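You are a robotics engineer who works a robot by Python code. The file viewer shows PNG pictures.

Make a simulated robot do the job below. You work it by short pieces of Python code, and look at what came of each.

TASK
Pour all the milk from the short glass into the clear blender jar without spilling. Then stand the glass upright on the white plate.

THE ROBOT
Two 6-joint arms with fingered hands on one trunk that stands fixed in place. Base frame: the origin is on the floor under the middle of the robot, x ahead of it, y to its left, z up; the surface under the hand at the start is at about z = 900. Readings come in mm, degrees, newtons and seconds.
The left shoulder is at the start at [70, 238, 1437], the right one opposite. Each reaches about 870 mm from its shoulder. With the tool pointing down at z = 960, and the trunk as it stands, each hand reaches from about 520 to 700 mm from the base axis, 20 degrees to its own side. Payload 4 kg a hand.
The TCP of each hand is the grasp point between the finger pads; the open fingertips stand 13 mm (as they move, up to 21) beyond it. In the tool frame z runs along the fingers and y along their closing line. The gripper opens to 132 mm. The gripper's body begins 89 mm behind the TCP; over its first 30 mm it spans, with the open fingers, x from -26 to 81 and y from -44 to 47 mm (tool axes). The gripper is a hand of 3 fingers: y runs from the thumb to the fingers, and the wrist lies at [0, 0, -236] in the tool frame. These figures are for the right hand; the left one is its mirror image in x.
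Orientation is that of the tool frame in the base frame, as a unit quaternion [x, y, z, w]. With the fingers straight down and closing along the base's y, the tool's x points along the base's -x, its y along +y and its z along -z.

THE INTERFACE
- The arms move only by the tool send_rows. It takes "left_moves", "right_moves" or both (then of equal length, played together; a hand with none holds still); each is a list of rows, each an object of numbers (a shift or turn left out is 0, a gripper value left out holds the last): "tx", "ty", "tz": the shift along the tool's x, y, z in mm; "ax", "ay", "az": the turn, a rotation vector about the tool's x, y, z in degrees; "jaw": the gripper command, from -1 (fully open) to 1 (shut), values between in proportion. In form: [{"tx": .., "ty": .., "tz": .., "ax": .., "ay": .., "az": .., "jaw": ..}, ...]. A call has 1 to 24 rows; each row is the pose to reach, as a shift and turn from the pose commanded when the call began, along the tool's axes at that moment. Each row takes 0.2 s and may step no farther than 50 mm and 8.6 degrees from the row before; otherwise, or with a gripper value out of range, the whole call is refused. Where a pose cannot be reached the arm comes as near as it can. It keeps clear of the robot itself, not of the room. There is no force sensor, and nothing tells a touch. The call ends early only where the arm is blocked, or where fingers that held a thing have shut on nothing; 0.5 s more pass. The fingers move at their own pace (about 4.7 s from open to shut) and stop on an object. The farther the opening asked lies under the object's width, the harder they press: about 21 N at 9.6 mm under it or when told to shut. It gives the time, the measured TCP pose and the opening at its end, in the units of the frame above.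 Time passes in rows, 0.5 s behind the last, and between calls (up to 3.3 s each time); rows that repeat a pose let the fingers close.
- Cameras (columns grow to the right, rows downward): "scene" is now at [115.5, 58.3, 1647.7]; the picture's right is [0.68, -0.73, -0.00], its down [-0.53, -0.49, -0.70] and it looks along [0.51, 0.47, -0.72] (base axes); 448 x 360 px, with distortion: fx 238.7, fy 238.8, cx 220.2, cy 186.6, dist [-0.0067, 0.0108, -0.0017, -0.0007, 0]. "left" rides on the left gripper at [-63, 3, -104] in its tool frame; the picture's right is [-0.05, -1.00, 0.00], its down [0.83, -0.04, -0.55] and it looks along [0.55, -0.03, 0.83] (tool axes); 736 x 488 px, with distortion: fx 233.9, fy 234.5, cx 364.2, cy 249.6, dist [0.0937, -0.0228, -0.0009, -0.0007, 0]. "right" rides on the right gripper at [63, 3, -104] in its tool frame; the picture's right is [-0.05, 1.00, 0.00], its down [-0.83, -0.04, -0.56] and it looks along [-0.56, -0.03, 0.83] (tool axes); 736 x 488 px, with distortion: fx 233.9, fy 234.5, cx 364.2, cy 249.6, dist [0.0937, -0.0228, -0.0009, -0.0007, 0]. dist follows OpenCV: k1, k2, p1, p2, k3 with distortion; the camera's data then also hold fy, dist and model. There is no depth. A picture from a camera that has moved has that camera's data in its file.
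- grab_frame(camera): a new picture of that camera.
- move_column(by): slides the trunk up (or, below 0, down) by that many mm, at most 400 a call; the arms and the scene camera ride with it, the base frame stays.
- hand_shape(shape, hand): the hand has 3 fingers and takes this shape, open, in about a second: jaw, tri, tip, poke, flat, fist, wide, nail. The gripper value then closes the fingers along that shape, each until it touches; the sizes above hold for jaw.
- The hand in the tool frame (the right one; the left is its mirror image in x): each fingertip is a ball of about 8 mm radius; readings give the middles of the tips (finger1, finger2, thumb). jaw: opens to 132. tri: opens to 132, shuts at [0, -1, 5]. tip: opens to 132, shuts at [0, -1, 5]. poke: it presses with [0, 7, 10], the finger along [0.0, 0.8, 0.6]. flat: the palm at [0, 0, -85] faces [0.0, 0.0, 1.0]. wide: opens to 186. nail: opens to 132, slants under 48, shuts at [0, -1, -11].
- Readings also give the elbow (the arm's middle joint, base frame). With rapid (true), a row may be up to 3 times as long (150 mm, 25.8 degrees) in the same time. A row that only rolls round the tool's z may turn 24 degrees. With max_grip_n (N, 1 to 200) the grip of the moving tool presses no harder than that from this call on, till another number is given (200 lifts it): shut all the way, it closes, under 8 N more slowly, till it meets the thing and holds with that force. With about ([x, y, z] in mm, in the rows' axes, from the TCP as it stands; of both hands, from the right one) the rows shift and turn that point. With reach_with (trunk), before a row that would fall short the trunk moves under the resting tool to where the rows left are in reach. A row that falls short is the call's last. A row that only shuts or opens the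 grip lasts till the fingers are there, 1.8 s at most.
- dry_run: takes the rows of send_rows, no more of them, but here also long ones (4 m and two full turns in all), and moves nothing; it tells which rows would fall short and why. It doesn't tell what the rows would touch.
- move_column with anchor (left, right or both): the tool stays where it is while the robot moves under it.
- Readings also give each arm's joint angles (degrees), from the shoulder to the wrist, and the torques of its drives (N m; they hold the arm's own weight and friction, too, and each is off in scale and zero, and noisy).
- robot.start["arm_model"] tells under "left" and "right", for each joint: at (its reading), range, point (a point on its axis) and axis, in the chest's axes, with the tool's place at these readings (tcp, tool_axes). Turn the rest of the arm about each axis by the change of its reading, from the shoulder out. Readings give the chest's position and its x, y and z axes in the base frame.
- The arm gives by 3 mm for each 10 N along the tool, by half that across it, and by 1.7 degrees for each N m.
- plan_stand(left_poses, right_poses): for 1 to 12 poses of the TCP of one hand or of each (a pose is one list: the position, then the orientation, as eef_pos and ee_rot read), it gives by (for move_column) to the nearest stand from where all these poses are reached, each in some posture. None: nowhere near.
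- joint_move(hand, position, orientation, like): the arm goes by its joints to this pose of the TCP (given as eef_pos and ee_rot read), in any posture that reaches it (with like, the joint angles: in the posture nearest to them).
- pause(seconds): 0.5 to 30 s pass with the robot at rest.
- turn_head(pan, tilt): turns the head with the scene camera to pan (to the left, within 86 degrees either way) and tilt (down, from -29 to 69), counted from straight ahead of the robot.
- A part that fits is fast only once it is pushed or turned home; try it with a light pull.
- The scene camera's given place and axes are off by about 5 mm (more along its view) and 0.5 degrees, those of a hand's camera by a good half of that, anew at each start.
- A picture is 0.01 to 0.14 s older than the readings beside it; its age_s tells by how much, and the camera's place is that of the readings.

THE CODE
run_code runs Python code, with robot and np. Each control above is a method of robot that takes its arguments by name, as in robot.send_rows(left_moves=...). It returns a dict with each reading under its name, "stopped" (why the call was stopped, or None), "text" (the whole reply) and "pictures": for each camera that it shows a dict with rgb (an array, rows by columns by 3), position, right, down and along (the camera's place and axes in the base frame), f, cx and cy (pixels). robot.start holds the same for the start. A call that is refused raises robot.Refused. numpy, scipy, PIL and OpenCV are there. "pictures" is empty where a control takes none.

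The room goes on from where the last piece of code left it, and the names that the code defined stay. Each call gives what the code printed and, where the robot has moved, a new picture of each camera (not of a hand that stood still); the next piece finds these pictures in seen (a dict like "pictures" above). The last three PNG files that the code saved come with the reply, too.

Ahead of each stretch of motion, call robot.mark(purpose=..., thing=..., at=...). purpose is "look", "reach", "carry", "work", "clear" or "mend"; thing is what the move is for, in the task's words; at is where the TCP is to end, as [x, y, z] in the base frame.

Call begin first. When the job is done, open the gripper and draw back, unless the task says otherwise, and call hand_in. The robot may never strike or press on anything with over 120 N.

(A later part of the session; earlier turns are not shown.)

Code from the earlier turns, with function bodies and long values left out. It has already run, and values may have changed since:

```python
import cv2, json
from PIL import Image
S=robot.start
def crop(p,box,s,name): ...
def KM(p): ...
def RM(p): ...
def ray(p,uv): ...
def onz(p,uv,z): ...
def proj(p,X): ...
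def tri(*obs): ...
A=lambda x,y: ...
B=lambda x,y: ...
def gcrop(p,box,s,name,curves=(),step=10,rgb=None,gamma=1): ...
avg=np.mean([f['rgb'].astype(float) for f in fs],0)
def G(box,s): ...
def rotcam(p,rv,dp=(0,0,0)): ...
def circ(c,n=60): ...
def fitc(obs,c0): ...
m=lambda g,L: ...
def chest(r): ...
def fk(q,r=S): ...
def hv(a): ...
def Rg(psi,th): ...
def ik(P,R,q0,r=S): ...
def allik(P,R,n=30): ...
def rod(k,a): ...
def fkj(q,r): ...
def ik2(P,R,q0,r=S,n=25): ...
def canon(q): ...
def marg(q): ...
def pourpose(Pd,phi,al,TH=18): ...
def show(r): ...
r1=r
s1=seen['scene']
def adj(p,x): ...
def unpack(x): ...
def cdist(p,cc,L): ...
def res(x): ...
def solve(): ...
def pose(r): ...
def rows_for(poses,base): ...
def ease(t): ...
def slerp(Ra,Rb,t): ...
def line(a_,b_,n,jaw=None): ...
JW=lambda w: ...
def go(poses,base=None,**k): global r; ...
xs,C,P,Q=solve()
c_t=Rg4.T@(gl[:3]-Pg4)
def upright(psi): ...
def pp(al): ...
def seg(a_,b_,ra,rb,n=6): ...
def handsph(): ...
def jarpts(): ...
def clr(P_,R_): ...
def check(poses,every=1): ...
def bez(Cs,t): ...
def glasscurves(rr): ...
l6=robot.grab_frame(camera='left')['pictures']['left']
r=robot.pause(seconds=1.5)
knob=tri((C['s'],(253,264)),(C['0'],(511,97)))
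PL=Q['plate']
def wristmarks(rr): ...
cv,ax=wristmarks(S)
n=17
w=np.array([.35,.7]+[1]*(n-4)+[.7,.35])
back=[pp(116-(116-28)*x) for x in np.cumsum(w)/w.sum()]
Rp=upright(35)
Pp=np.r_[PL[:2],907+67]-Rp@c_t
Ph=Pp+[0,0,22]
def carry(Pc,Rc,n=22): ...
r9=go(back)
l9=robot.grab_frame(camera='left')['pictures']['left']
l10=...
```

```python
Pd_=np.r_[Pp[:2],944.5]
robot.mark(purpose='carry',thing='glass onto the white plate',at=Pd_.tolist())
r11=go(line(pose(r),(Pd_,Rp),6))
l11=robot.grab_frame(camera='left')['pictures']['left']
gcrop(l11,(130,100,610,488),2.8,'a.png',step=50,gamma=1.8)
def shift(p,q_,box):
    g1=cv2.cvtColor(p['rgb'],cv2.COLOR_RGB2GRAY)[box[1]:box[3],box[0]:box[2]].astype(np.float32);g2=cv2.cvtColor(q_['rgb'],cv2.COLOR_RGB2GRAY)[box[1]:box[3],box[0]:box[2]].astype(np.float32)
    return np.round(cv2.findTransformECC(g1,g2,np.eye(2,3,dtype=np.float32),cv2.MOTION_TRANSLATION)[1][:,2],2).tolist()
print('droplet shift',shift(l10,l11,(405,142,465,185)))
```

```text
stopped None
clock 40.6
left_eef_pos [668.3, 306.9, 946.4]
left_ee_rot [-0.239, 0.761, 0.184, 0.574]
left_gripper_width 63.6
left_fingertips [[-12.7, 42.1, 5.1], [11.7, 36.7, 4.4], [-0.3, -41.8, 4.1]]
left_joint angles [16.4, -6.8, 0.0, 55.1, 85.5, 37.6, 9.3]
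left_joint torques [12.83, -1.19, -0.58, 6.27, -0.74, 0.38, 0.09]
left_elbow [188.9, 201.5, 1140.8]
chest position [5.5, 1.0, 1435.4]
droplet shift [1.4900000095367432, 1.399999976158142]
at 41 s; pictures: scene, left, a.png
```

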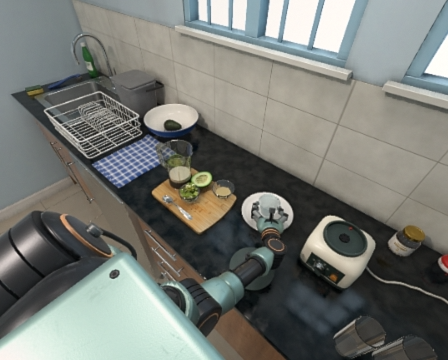

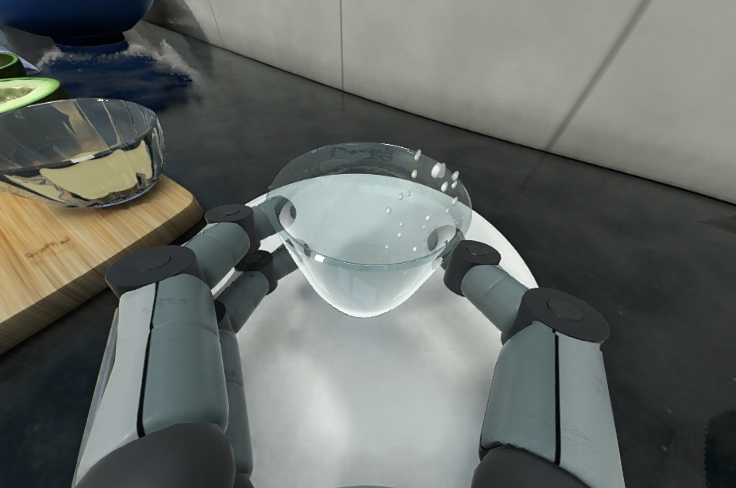

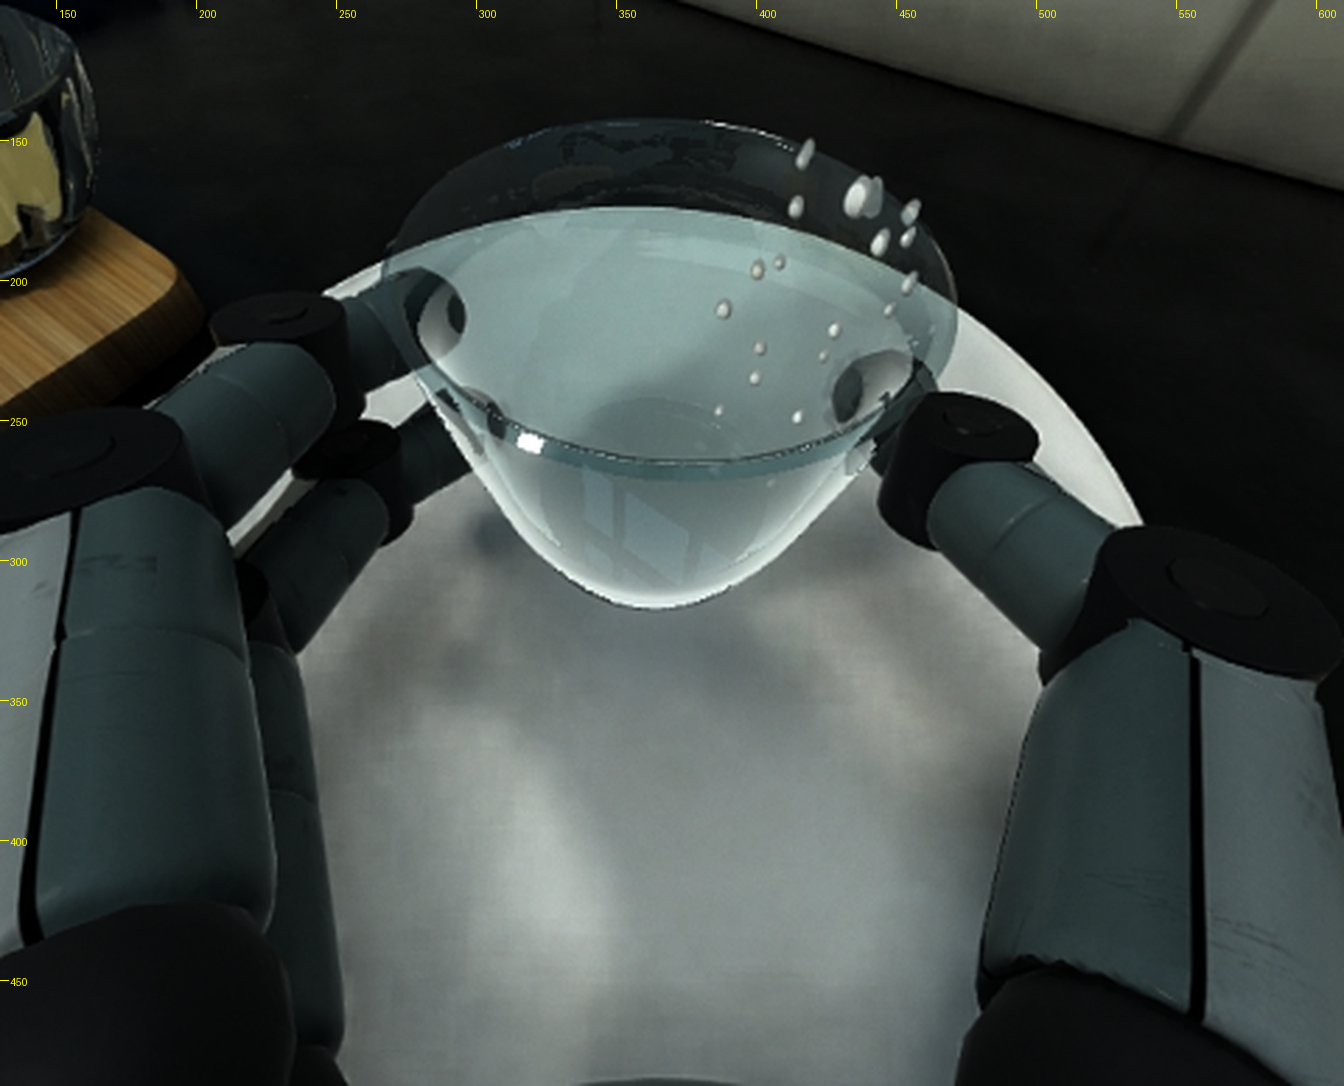

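```python
Pc,Rc=pose(r)
robot.mark(purpose='carry',thing='glass onto the white plate',at=(Pc-[0,0,3.5]).tolist())
r12=go(line((Pc,Rc),(Pc-[0,0,3.5],Rc),2))
l12=robot.grab_frame(camera='left')['pictures']['left']
gcrop(l12,(130,100,610,488),2.8,'a.png',step=50,gamma=1.8)
print('rim shift',shift(l11,l12,(305,250,430,275)),'base',shift(l11,l12,(315,295,410,325)),'plate',shift(l11,l12,(300,165,395,186)),'bowl',shift(l11,l12,(20,90,170,210)))
```

```text
stopped None
clock 41.3
left_eef_pos [666.4, 307.2, 943.9]
left_ee_rot [-0.239, 0.761, 0.184, 0.575]
left_gripper_width 63.6
left_fingertips [[-12.7, 42.1, 5.1], [11.7, 36.7, 4.4], [-0.3, -41.8, 4.1]]
left_joint angles [16.7, -6.7, 0.0, 54.2, 84.7, 37.6, 10.4]
left_joint torques [10.42, -0.01, -0.69, 5.13, -0.32, 0.2, 0.05]
left_elbow [189.9, 198.4, 1142.4]
chest position [4.9, 0.7, 1435.5]
rim shift [-0.18000000715255737, -0.33000001311302185] base [0.0, -0.15000000596046448] plate [-0.9399999976158142, -2.509999990463257] bowl [-3.930000066757202, -3.7899999618530273]
at 41 s; pictures: scene, a.png
```

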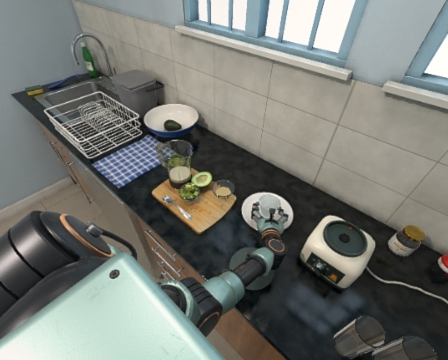

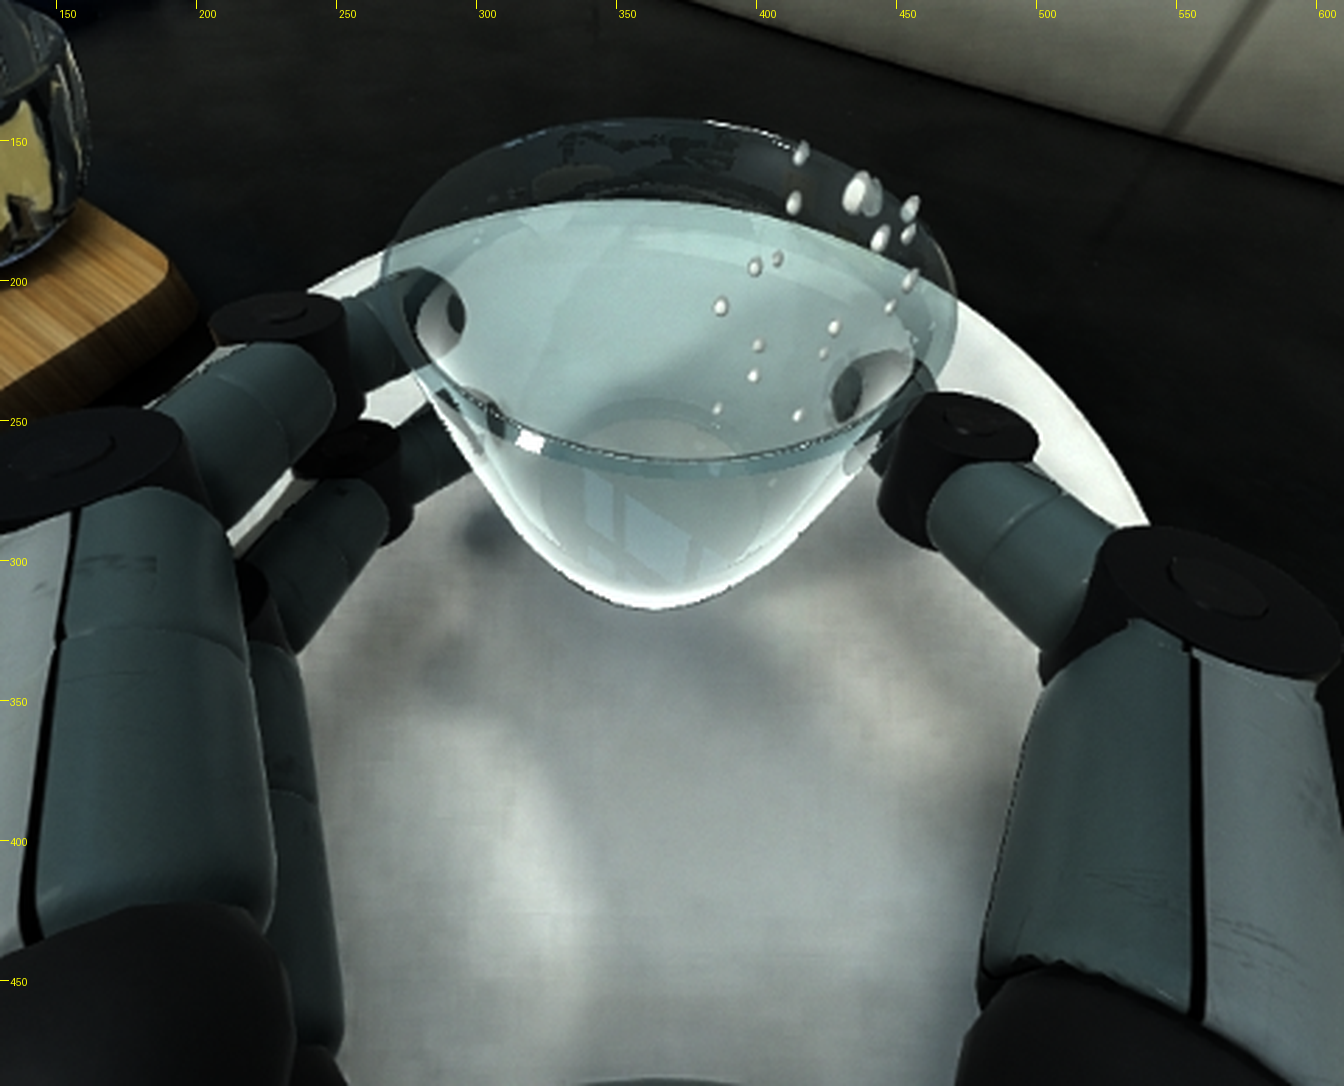

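```python
Pc,Rc=pose(r);Pf=Pc-125*hv(35)+[0,0,130]
robot.mark(purpose='clear',thing='glass on the white plate',at=Pf.tolist())
r=robot.send_rows(left_moves=[{'jaw':JW(108)}]);show(r)
if r['left_gripper_width']>95:
    Pc,Rc=pose(r)
    ret=[(bez([Pc,Pc-85*hv(35)+[0,0,35],Pf],ease(i/10)),Rc) for i in range(1,11)]
    check(ret,3);go(ret)
```

```text
stopped None
clock 42.9
left_eef_pos [666.2, 306.2, 942.5]
left_ee_rot [-0.24, 0.761, 0.185, 0.574]
left_gripper_width 107.5
left_fingertips [[-11.6, 61.6, 5.5], [12.7, 62.1, 5.7], [0.6, -63.6, 3.7]]
left_joint angles [16.8, -6.7, 0.0, 54.0, 84.6, 37.7, 10.6]
left_joint torques [11.85, -0.95, -0.61, 6.05, -0.47, 0.23, 0.08]
left_elbow [189.9, 198.4, 1142.4]
chest position [5.2, 0.8, 1435.4]
0 [662.8 303.8 944.2] [16.4 -7.1  0.  54.4 84.5 37.9 10.3] 0.0 marg 16 clr (281, 302) step 4 0.0
3 [622.5 275.7 974. ] [  6.1 -12.1   0.   72.5  89.4  38.2  -2.6] 0.0 marg 11 clr (300, 317) step 25 0.0
6 [ 579.   245.7 1036.8] [ -4.3 -21.7   0.   93.1  93.5  36.7 -20.2] 0.0 marg 1 clr (323, 334) step 26 0.0
9 [ 564.   235.5 1073.9] [ -7.8 -27.8   0.  101.7  95.3  34.9 -29.5] 0.1 marg -5 clr (332, 343) step 5 0.0
stopped None
clock 44.1
left_eef_pos [638.8, 288.4, 959.1]
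left_ee_rot [-0.239, 0.762, 0.183, 0.573]
left_gripper_width 107.6
left_fingertips [[-11.6, 61.6, 5.5], [12.7, 62.1, 5.7], [0.6, -63.6, 3.7]]
left_joint angles [9.7, -9.8, 0.0, 66.2, 88.4, 37.9, 1.9]
left_joint torques [10.52, -1.01, -0.59, 5.74, -0.59, 0.22, 0.1]
left_elbow [155.9, 182.5, 1131.8]
chest position [4.9, 0.6, 1435.4]
at 44 s; pictures: scene, left
```

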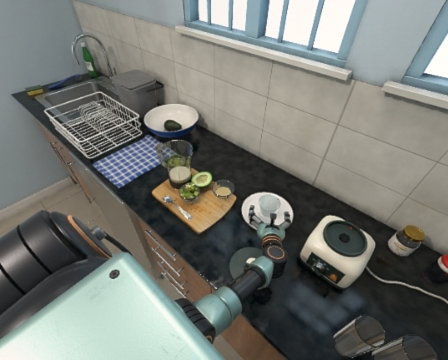

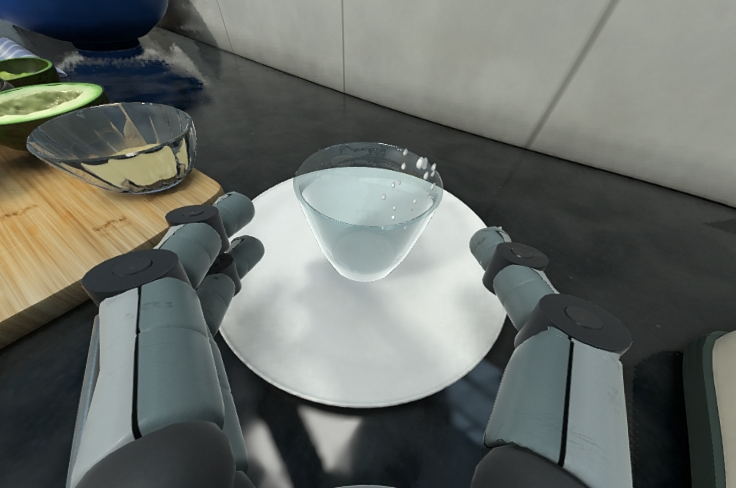

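```python
print([l for l in r['text'].split('\n') if not l.startswith(('left_','right_','chest'))])
Pc,Rc=pose(r);Pf=np.array([575,330,1085.])
ret=[(bez([Pc,Pc+[-22,-8,65],Pf],ease(i/9)),Rc,-1) for i in range(1,10)]
check(ret)
print(robot.dry_run(left_moves=rows_for(ret,pose(r)))['text'])
```

```text
['clock: 44.1', "left hand out of reach, approached as far as the arm can: row 4 (row 4: the arm would meet the robot's body; short by 26.0 mm and 0.0 degrees)", "left joints allow a turn about the tool's z of: [170.0, -170.0]", 'trunk travel left (down, up): [-882.0, 58.0]', 'head pan, tilt: [42.8, 45.7]']
0 [637.5 288.  963. ] [ 9.5 -9.8  0.  66.9 89.3 37.8  0.9] 0.1 marg 13 clr (290, 309) step 4 0.0
1 [633.4 287.3 974.3] [  8.  -10.3   0.   70.9  91.9  37.8  -3.2] 0.0 marg 13 clr (289, 307) step 12 0.0
2 [626.6 288.  991.3] [  5.7 -10.9   0.   76.7  95.9  37.8  -9.2] 0.0 marg 12 clr (286, 304) step 18 0.0
3 [ 617.2  291.6 1012.1] [  3.2 -11.4   0.   83.5 100.9  38.  -16.2] 0.0 marg 12 clr (280, 296) step 23 0.0
4 [ 606.2  298.8 1034. ] [  0.6 -11.4   0.   90.5 106.5  38.6 -23.4] 0.0 marg 12 clr (270, 285) step 26 0.0
5 [ 594.7  308.8 1054.3] [ -1.6 -10.9   0.   96.9 112.1  39.6 -29.8] 0.0 marg 12 clr (258, 272) step 25 0.0
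6 [ 584.5  319.2 1070.7] [ -3.3  -9.8   0.  101.9 116.8  40.9 -34.7] 0.0 marg 13 clr (247, 261) step 22 0.0
7 [ 577.5  327.1 1081.3] [ -4.4  -8.8   0.  105.2 120.   42.  -37.5] 0.0 marg 14 clr (239, 253) step 15 0.0
8 [ 575.  330. 1085.] [ -4.8  -8.3   0.  106.3 121.1  42.4 -38.4] 0.1 marg 15 clr (237, 250) step 5 0.0
left hand would fall short: row 2, 3, 4, 5, 6 (row 2: the arm would meet the robot's body; short by 14.0 mm and 0.0 degrees; another posture of the arm reaches the last pose; with reach_with the robot looks for a place from which the rows are in reach)
left fingertips at the last pose, as now bent (base frame): [[547.0, 386.0, 1094.0], [541.0, 382.0, 1071.0], [615.0, 281.0, 1083.0]]
at 44 s; pictures: scene
```

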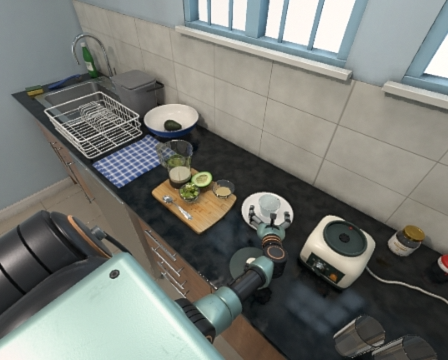

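```python
Pf=np.array([585,350,1085.])
ret=[(bez([Pc,Pc+[-12,6,70],Pf],ease(i/9)),slerp(Rc,upright(28),ease(i/9)),-1) for i in range(1,10)]
check(ret,2)
t=robot.dry_run(left_moves=rows_for(ret,pose(r)))['text'];print(t)
if 'every row is in reach' in t:
    robot.mark(purpose='clear',thing='glass on the white plate',at=Pf.tolist())
    go(ret)
    lf_=robot.grab_frame(camera='left')['pictures']['left']
    Image.fromarray(lf_['rgb']).resize((1472,976),Image.LANCZOS).save('a.png')
    av2=np.mean([robot.grab_frame(camera='scene')['pictures']['scene']['rgb'].astype(float) for i in range(4)],0)
    Image.fromarray(np.hstack([avg[125:300,140:300],av2[125:300,140:300]]).astype(np.uint8)).resize((1600,875),Image.LANCZOS).save('b.png')
    Image.fromarray(np.hstack([l6['rgb'][260:400,360:510],l9['rgb'][260:400,360:510]])).resize((1500,700),Image.LANCZOS).save('c.png')
```

```text
0 [638.  288.8 963.3] [ 9.5 -9.6  0.  67.  89.5 37.5  0.7] 0.1 marg 13 clr (290, 308) step 4 0.2
2 [630.9 294.5 993.2] [  5.6  -9.3   0.   77.6  98.9  35.9 -11.2] 0.0 marg 14 clr (279, 298) step 19 0.9
4 [ 614.5  312.5 1036.4] [  0.5  -7.1   0.   91.9 115.   35.6 -28.4] 0.0 marg 16 clr (253, 273) step 26 1.2
6 [ 594.4  337.7 1071.7] [ -3.8  -2.1   0.  103.2 129.6  38.  -40.1] 0.0 marg 21 clr (224, 244) step 22 0.9
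8 [ 585.  350. 1085.] [ -5.5   1.1   0.  107.4 135.   39.7 -42.9] 0.2 marg 24 clr (211, 232) step 5 0.2
every row is in reach
left fingertips at the last pose, as now bent (base frame): [[563.0, 409.0, 1094.0], [557.0, 405.0, 1071.0], [619.0, 297.0, 1083.0]]
stopped None
clock 46.3
left_eef_pos [584.9, 349.4, 1084.8]
left_ee_rot [-0.195, 0.772, 0.151, 0.586]
left_gripper_width 131.6
left_fingertips [[-12.1, 73.6, 6.6], [11.4, 73.9, 6.1], [0.0, -75.2, 3.2]]
left_joint angles [-5.7, 0.6, 0.0, 107.6, 133.6, 39.5, -42.3]
left_joint torques [6.72, 1.64, -0.68, 6.57, -0.33, -0.44, 0.1]
left_elbow [67.3, 243.9, 1115.2]
chest position [3.2, 1.5, 1435.6]
at 46 s; pictures: scene, left, a.png, b.png, c.png
```

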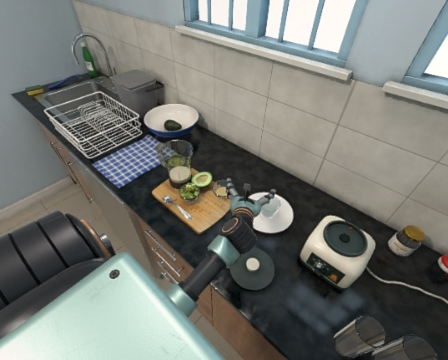

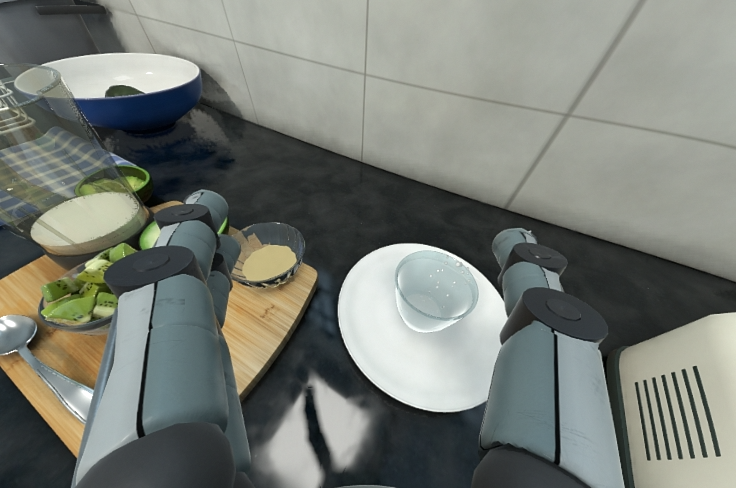

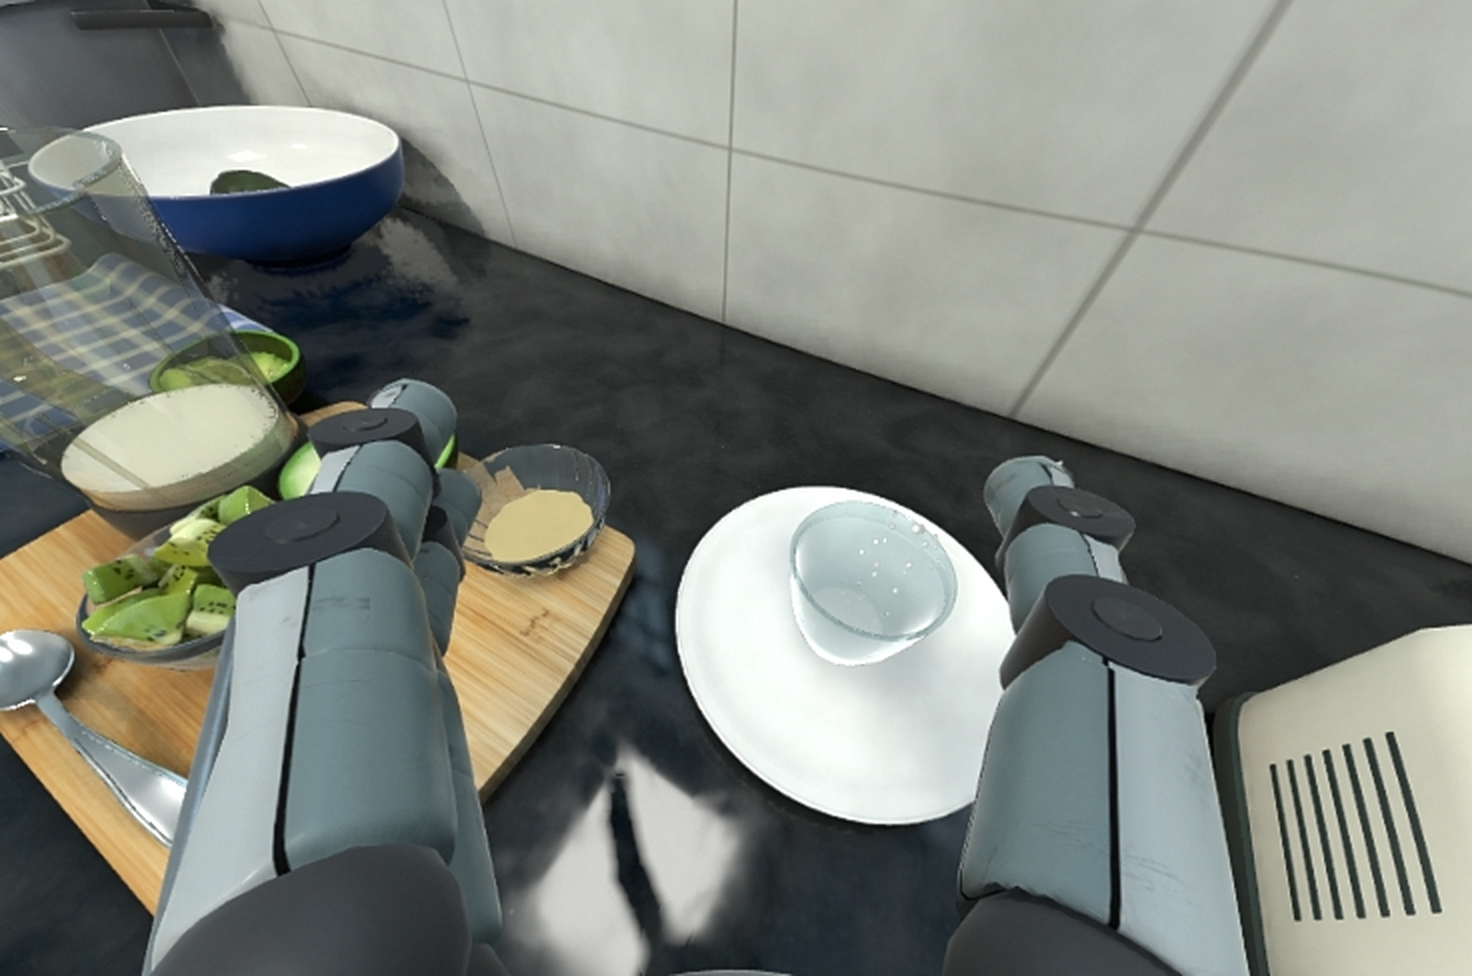

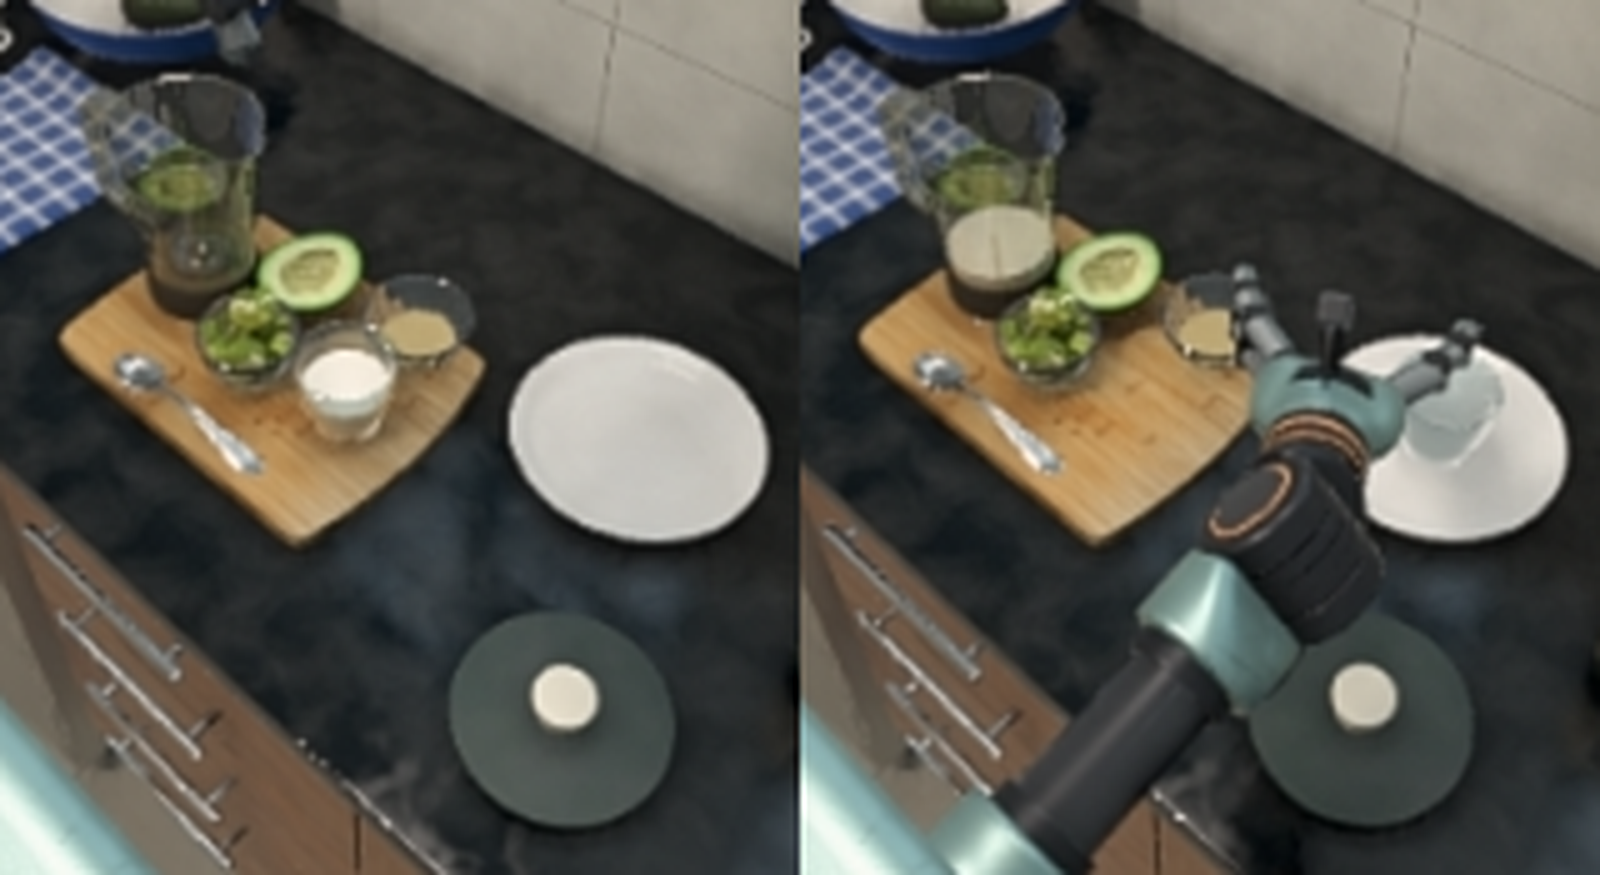

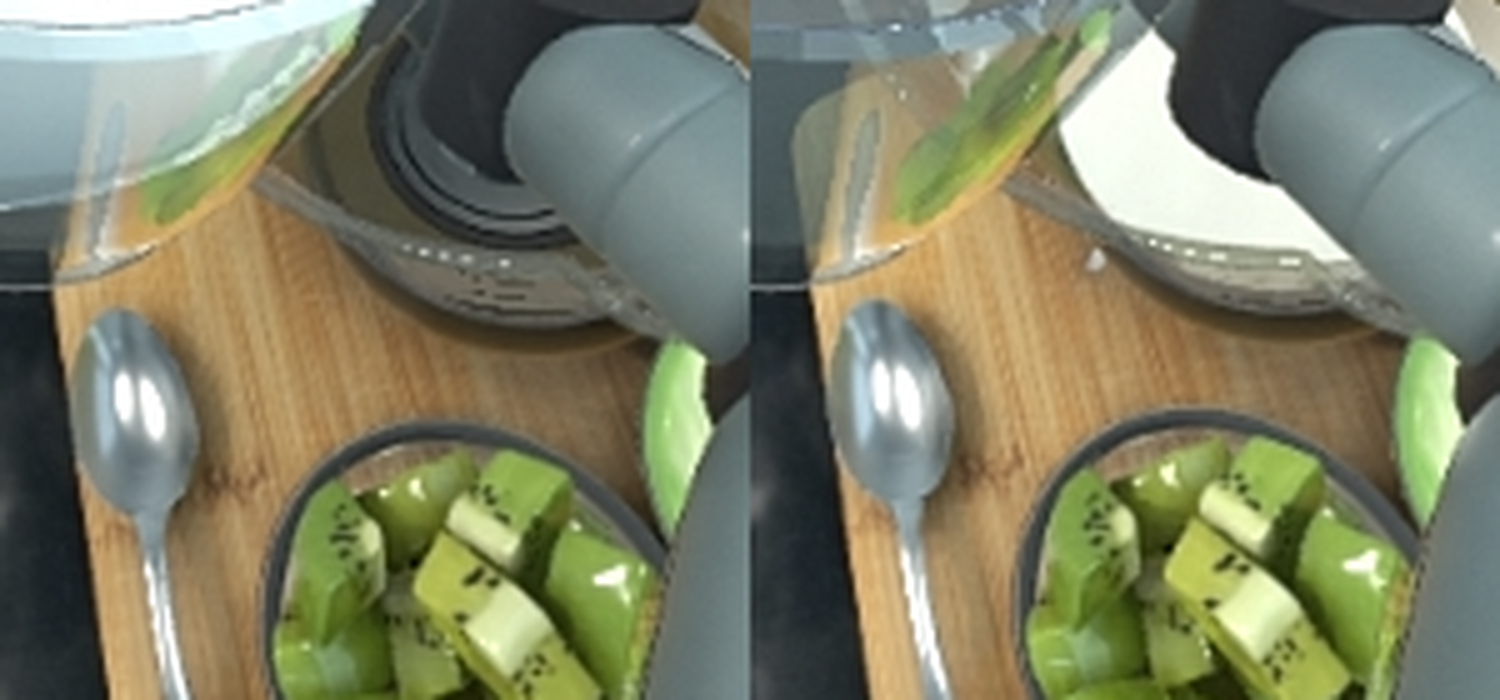

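Request:
hand_in()

```text
Handed in.
```

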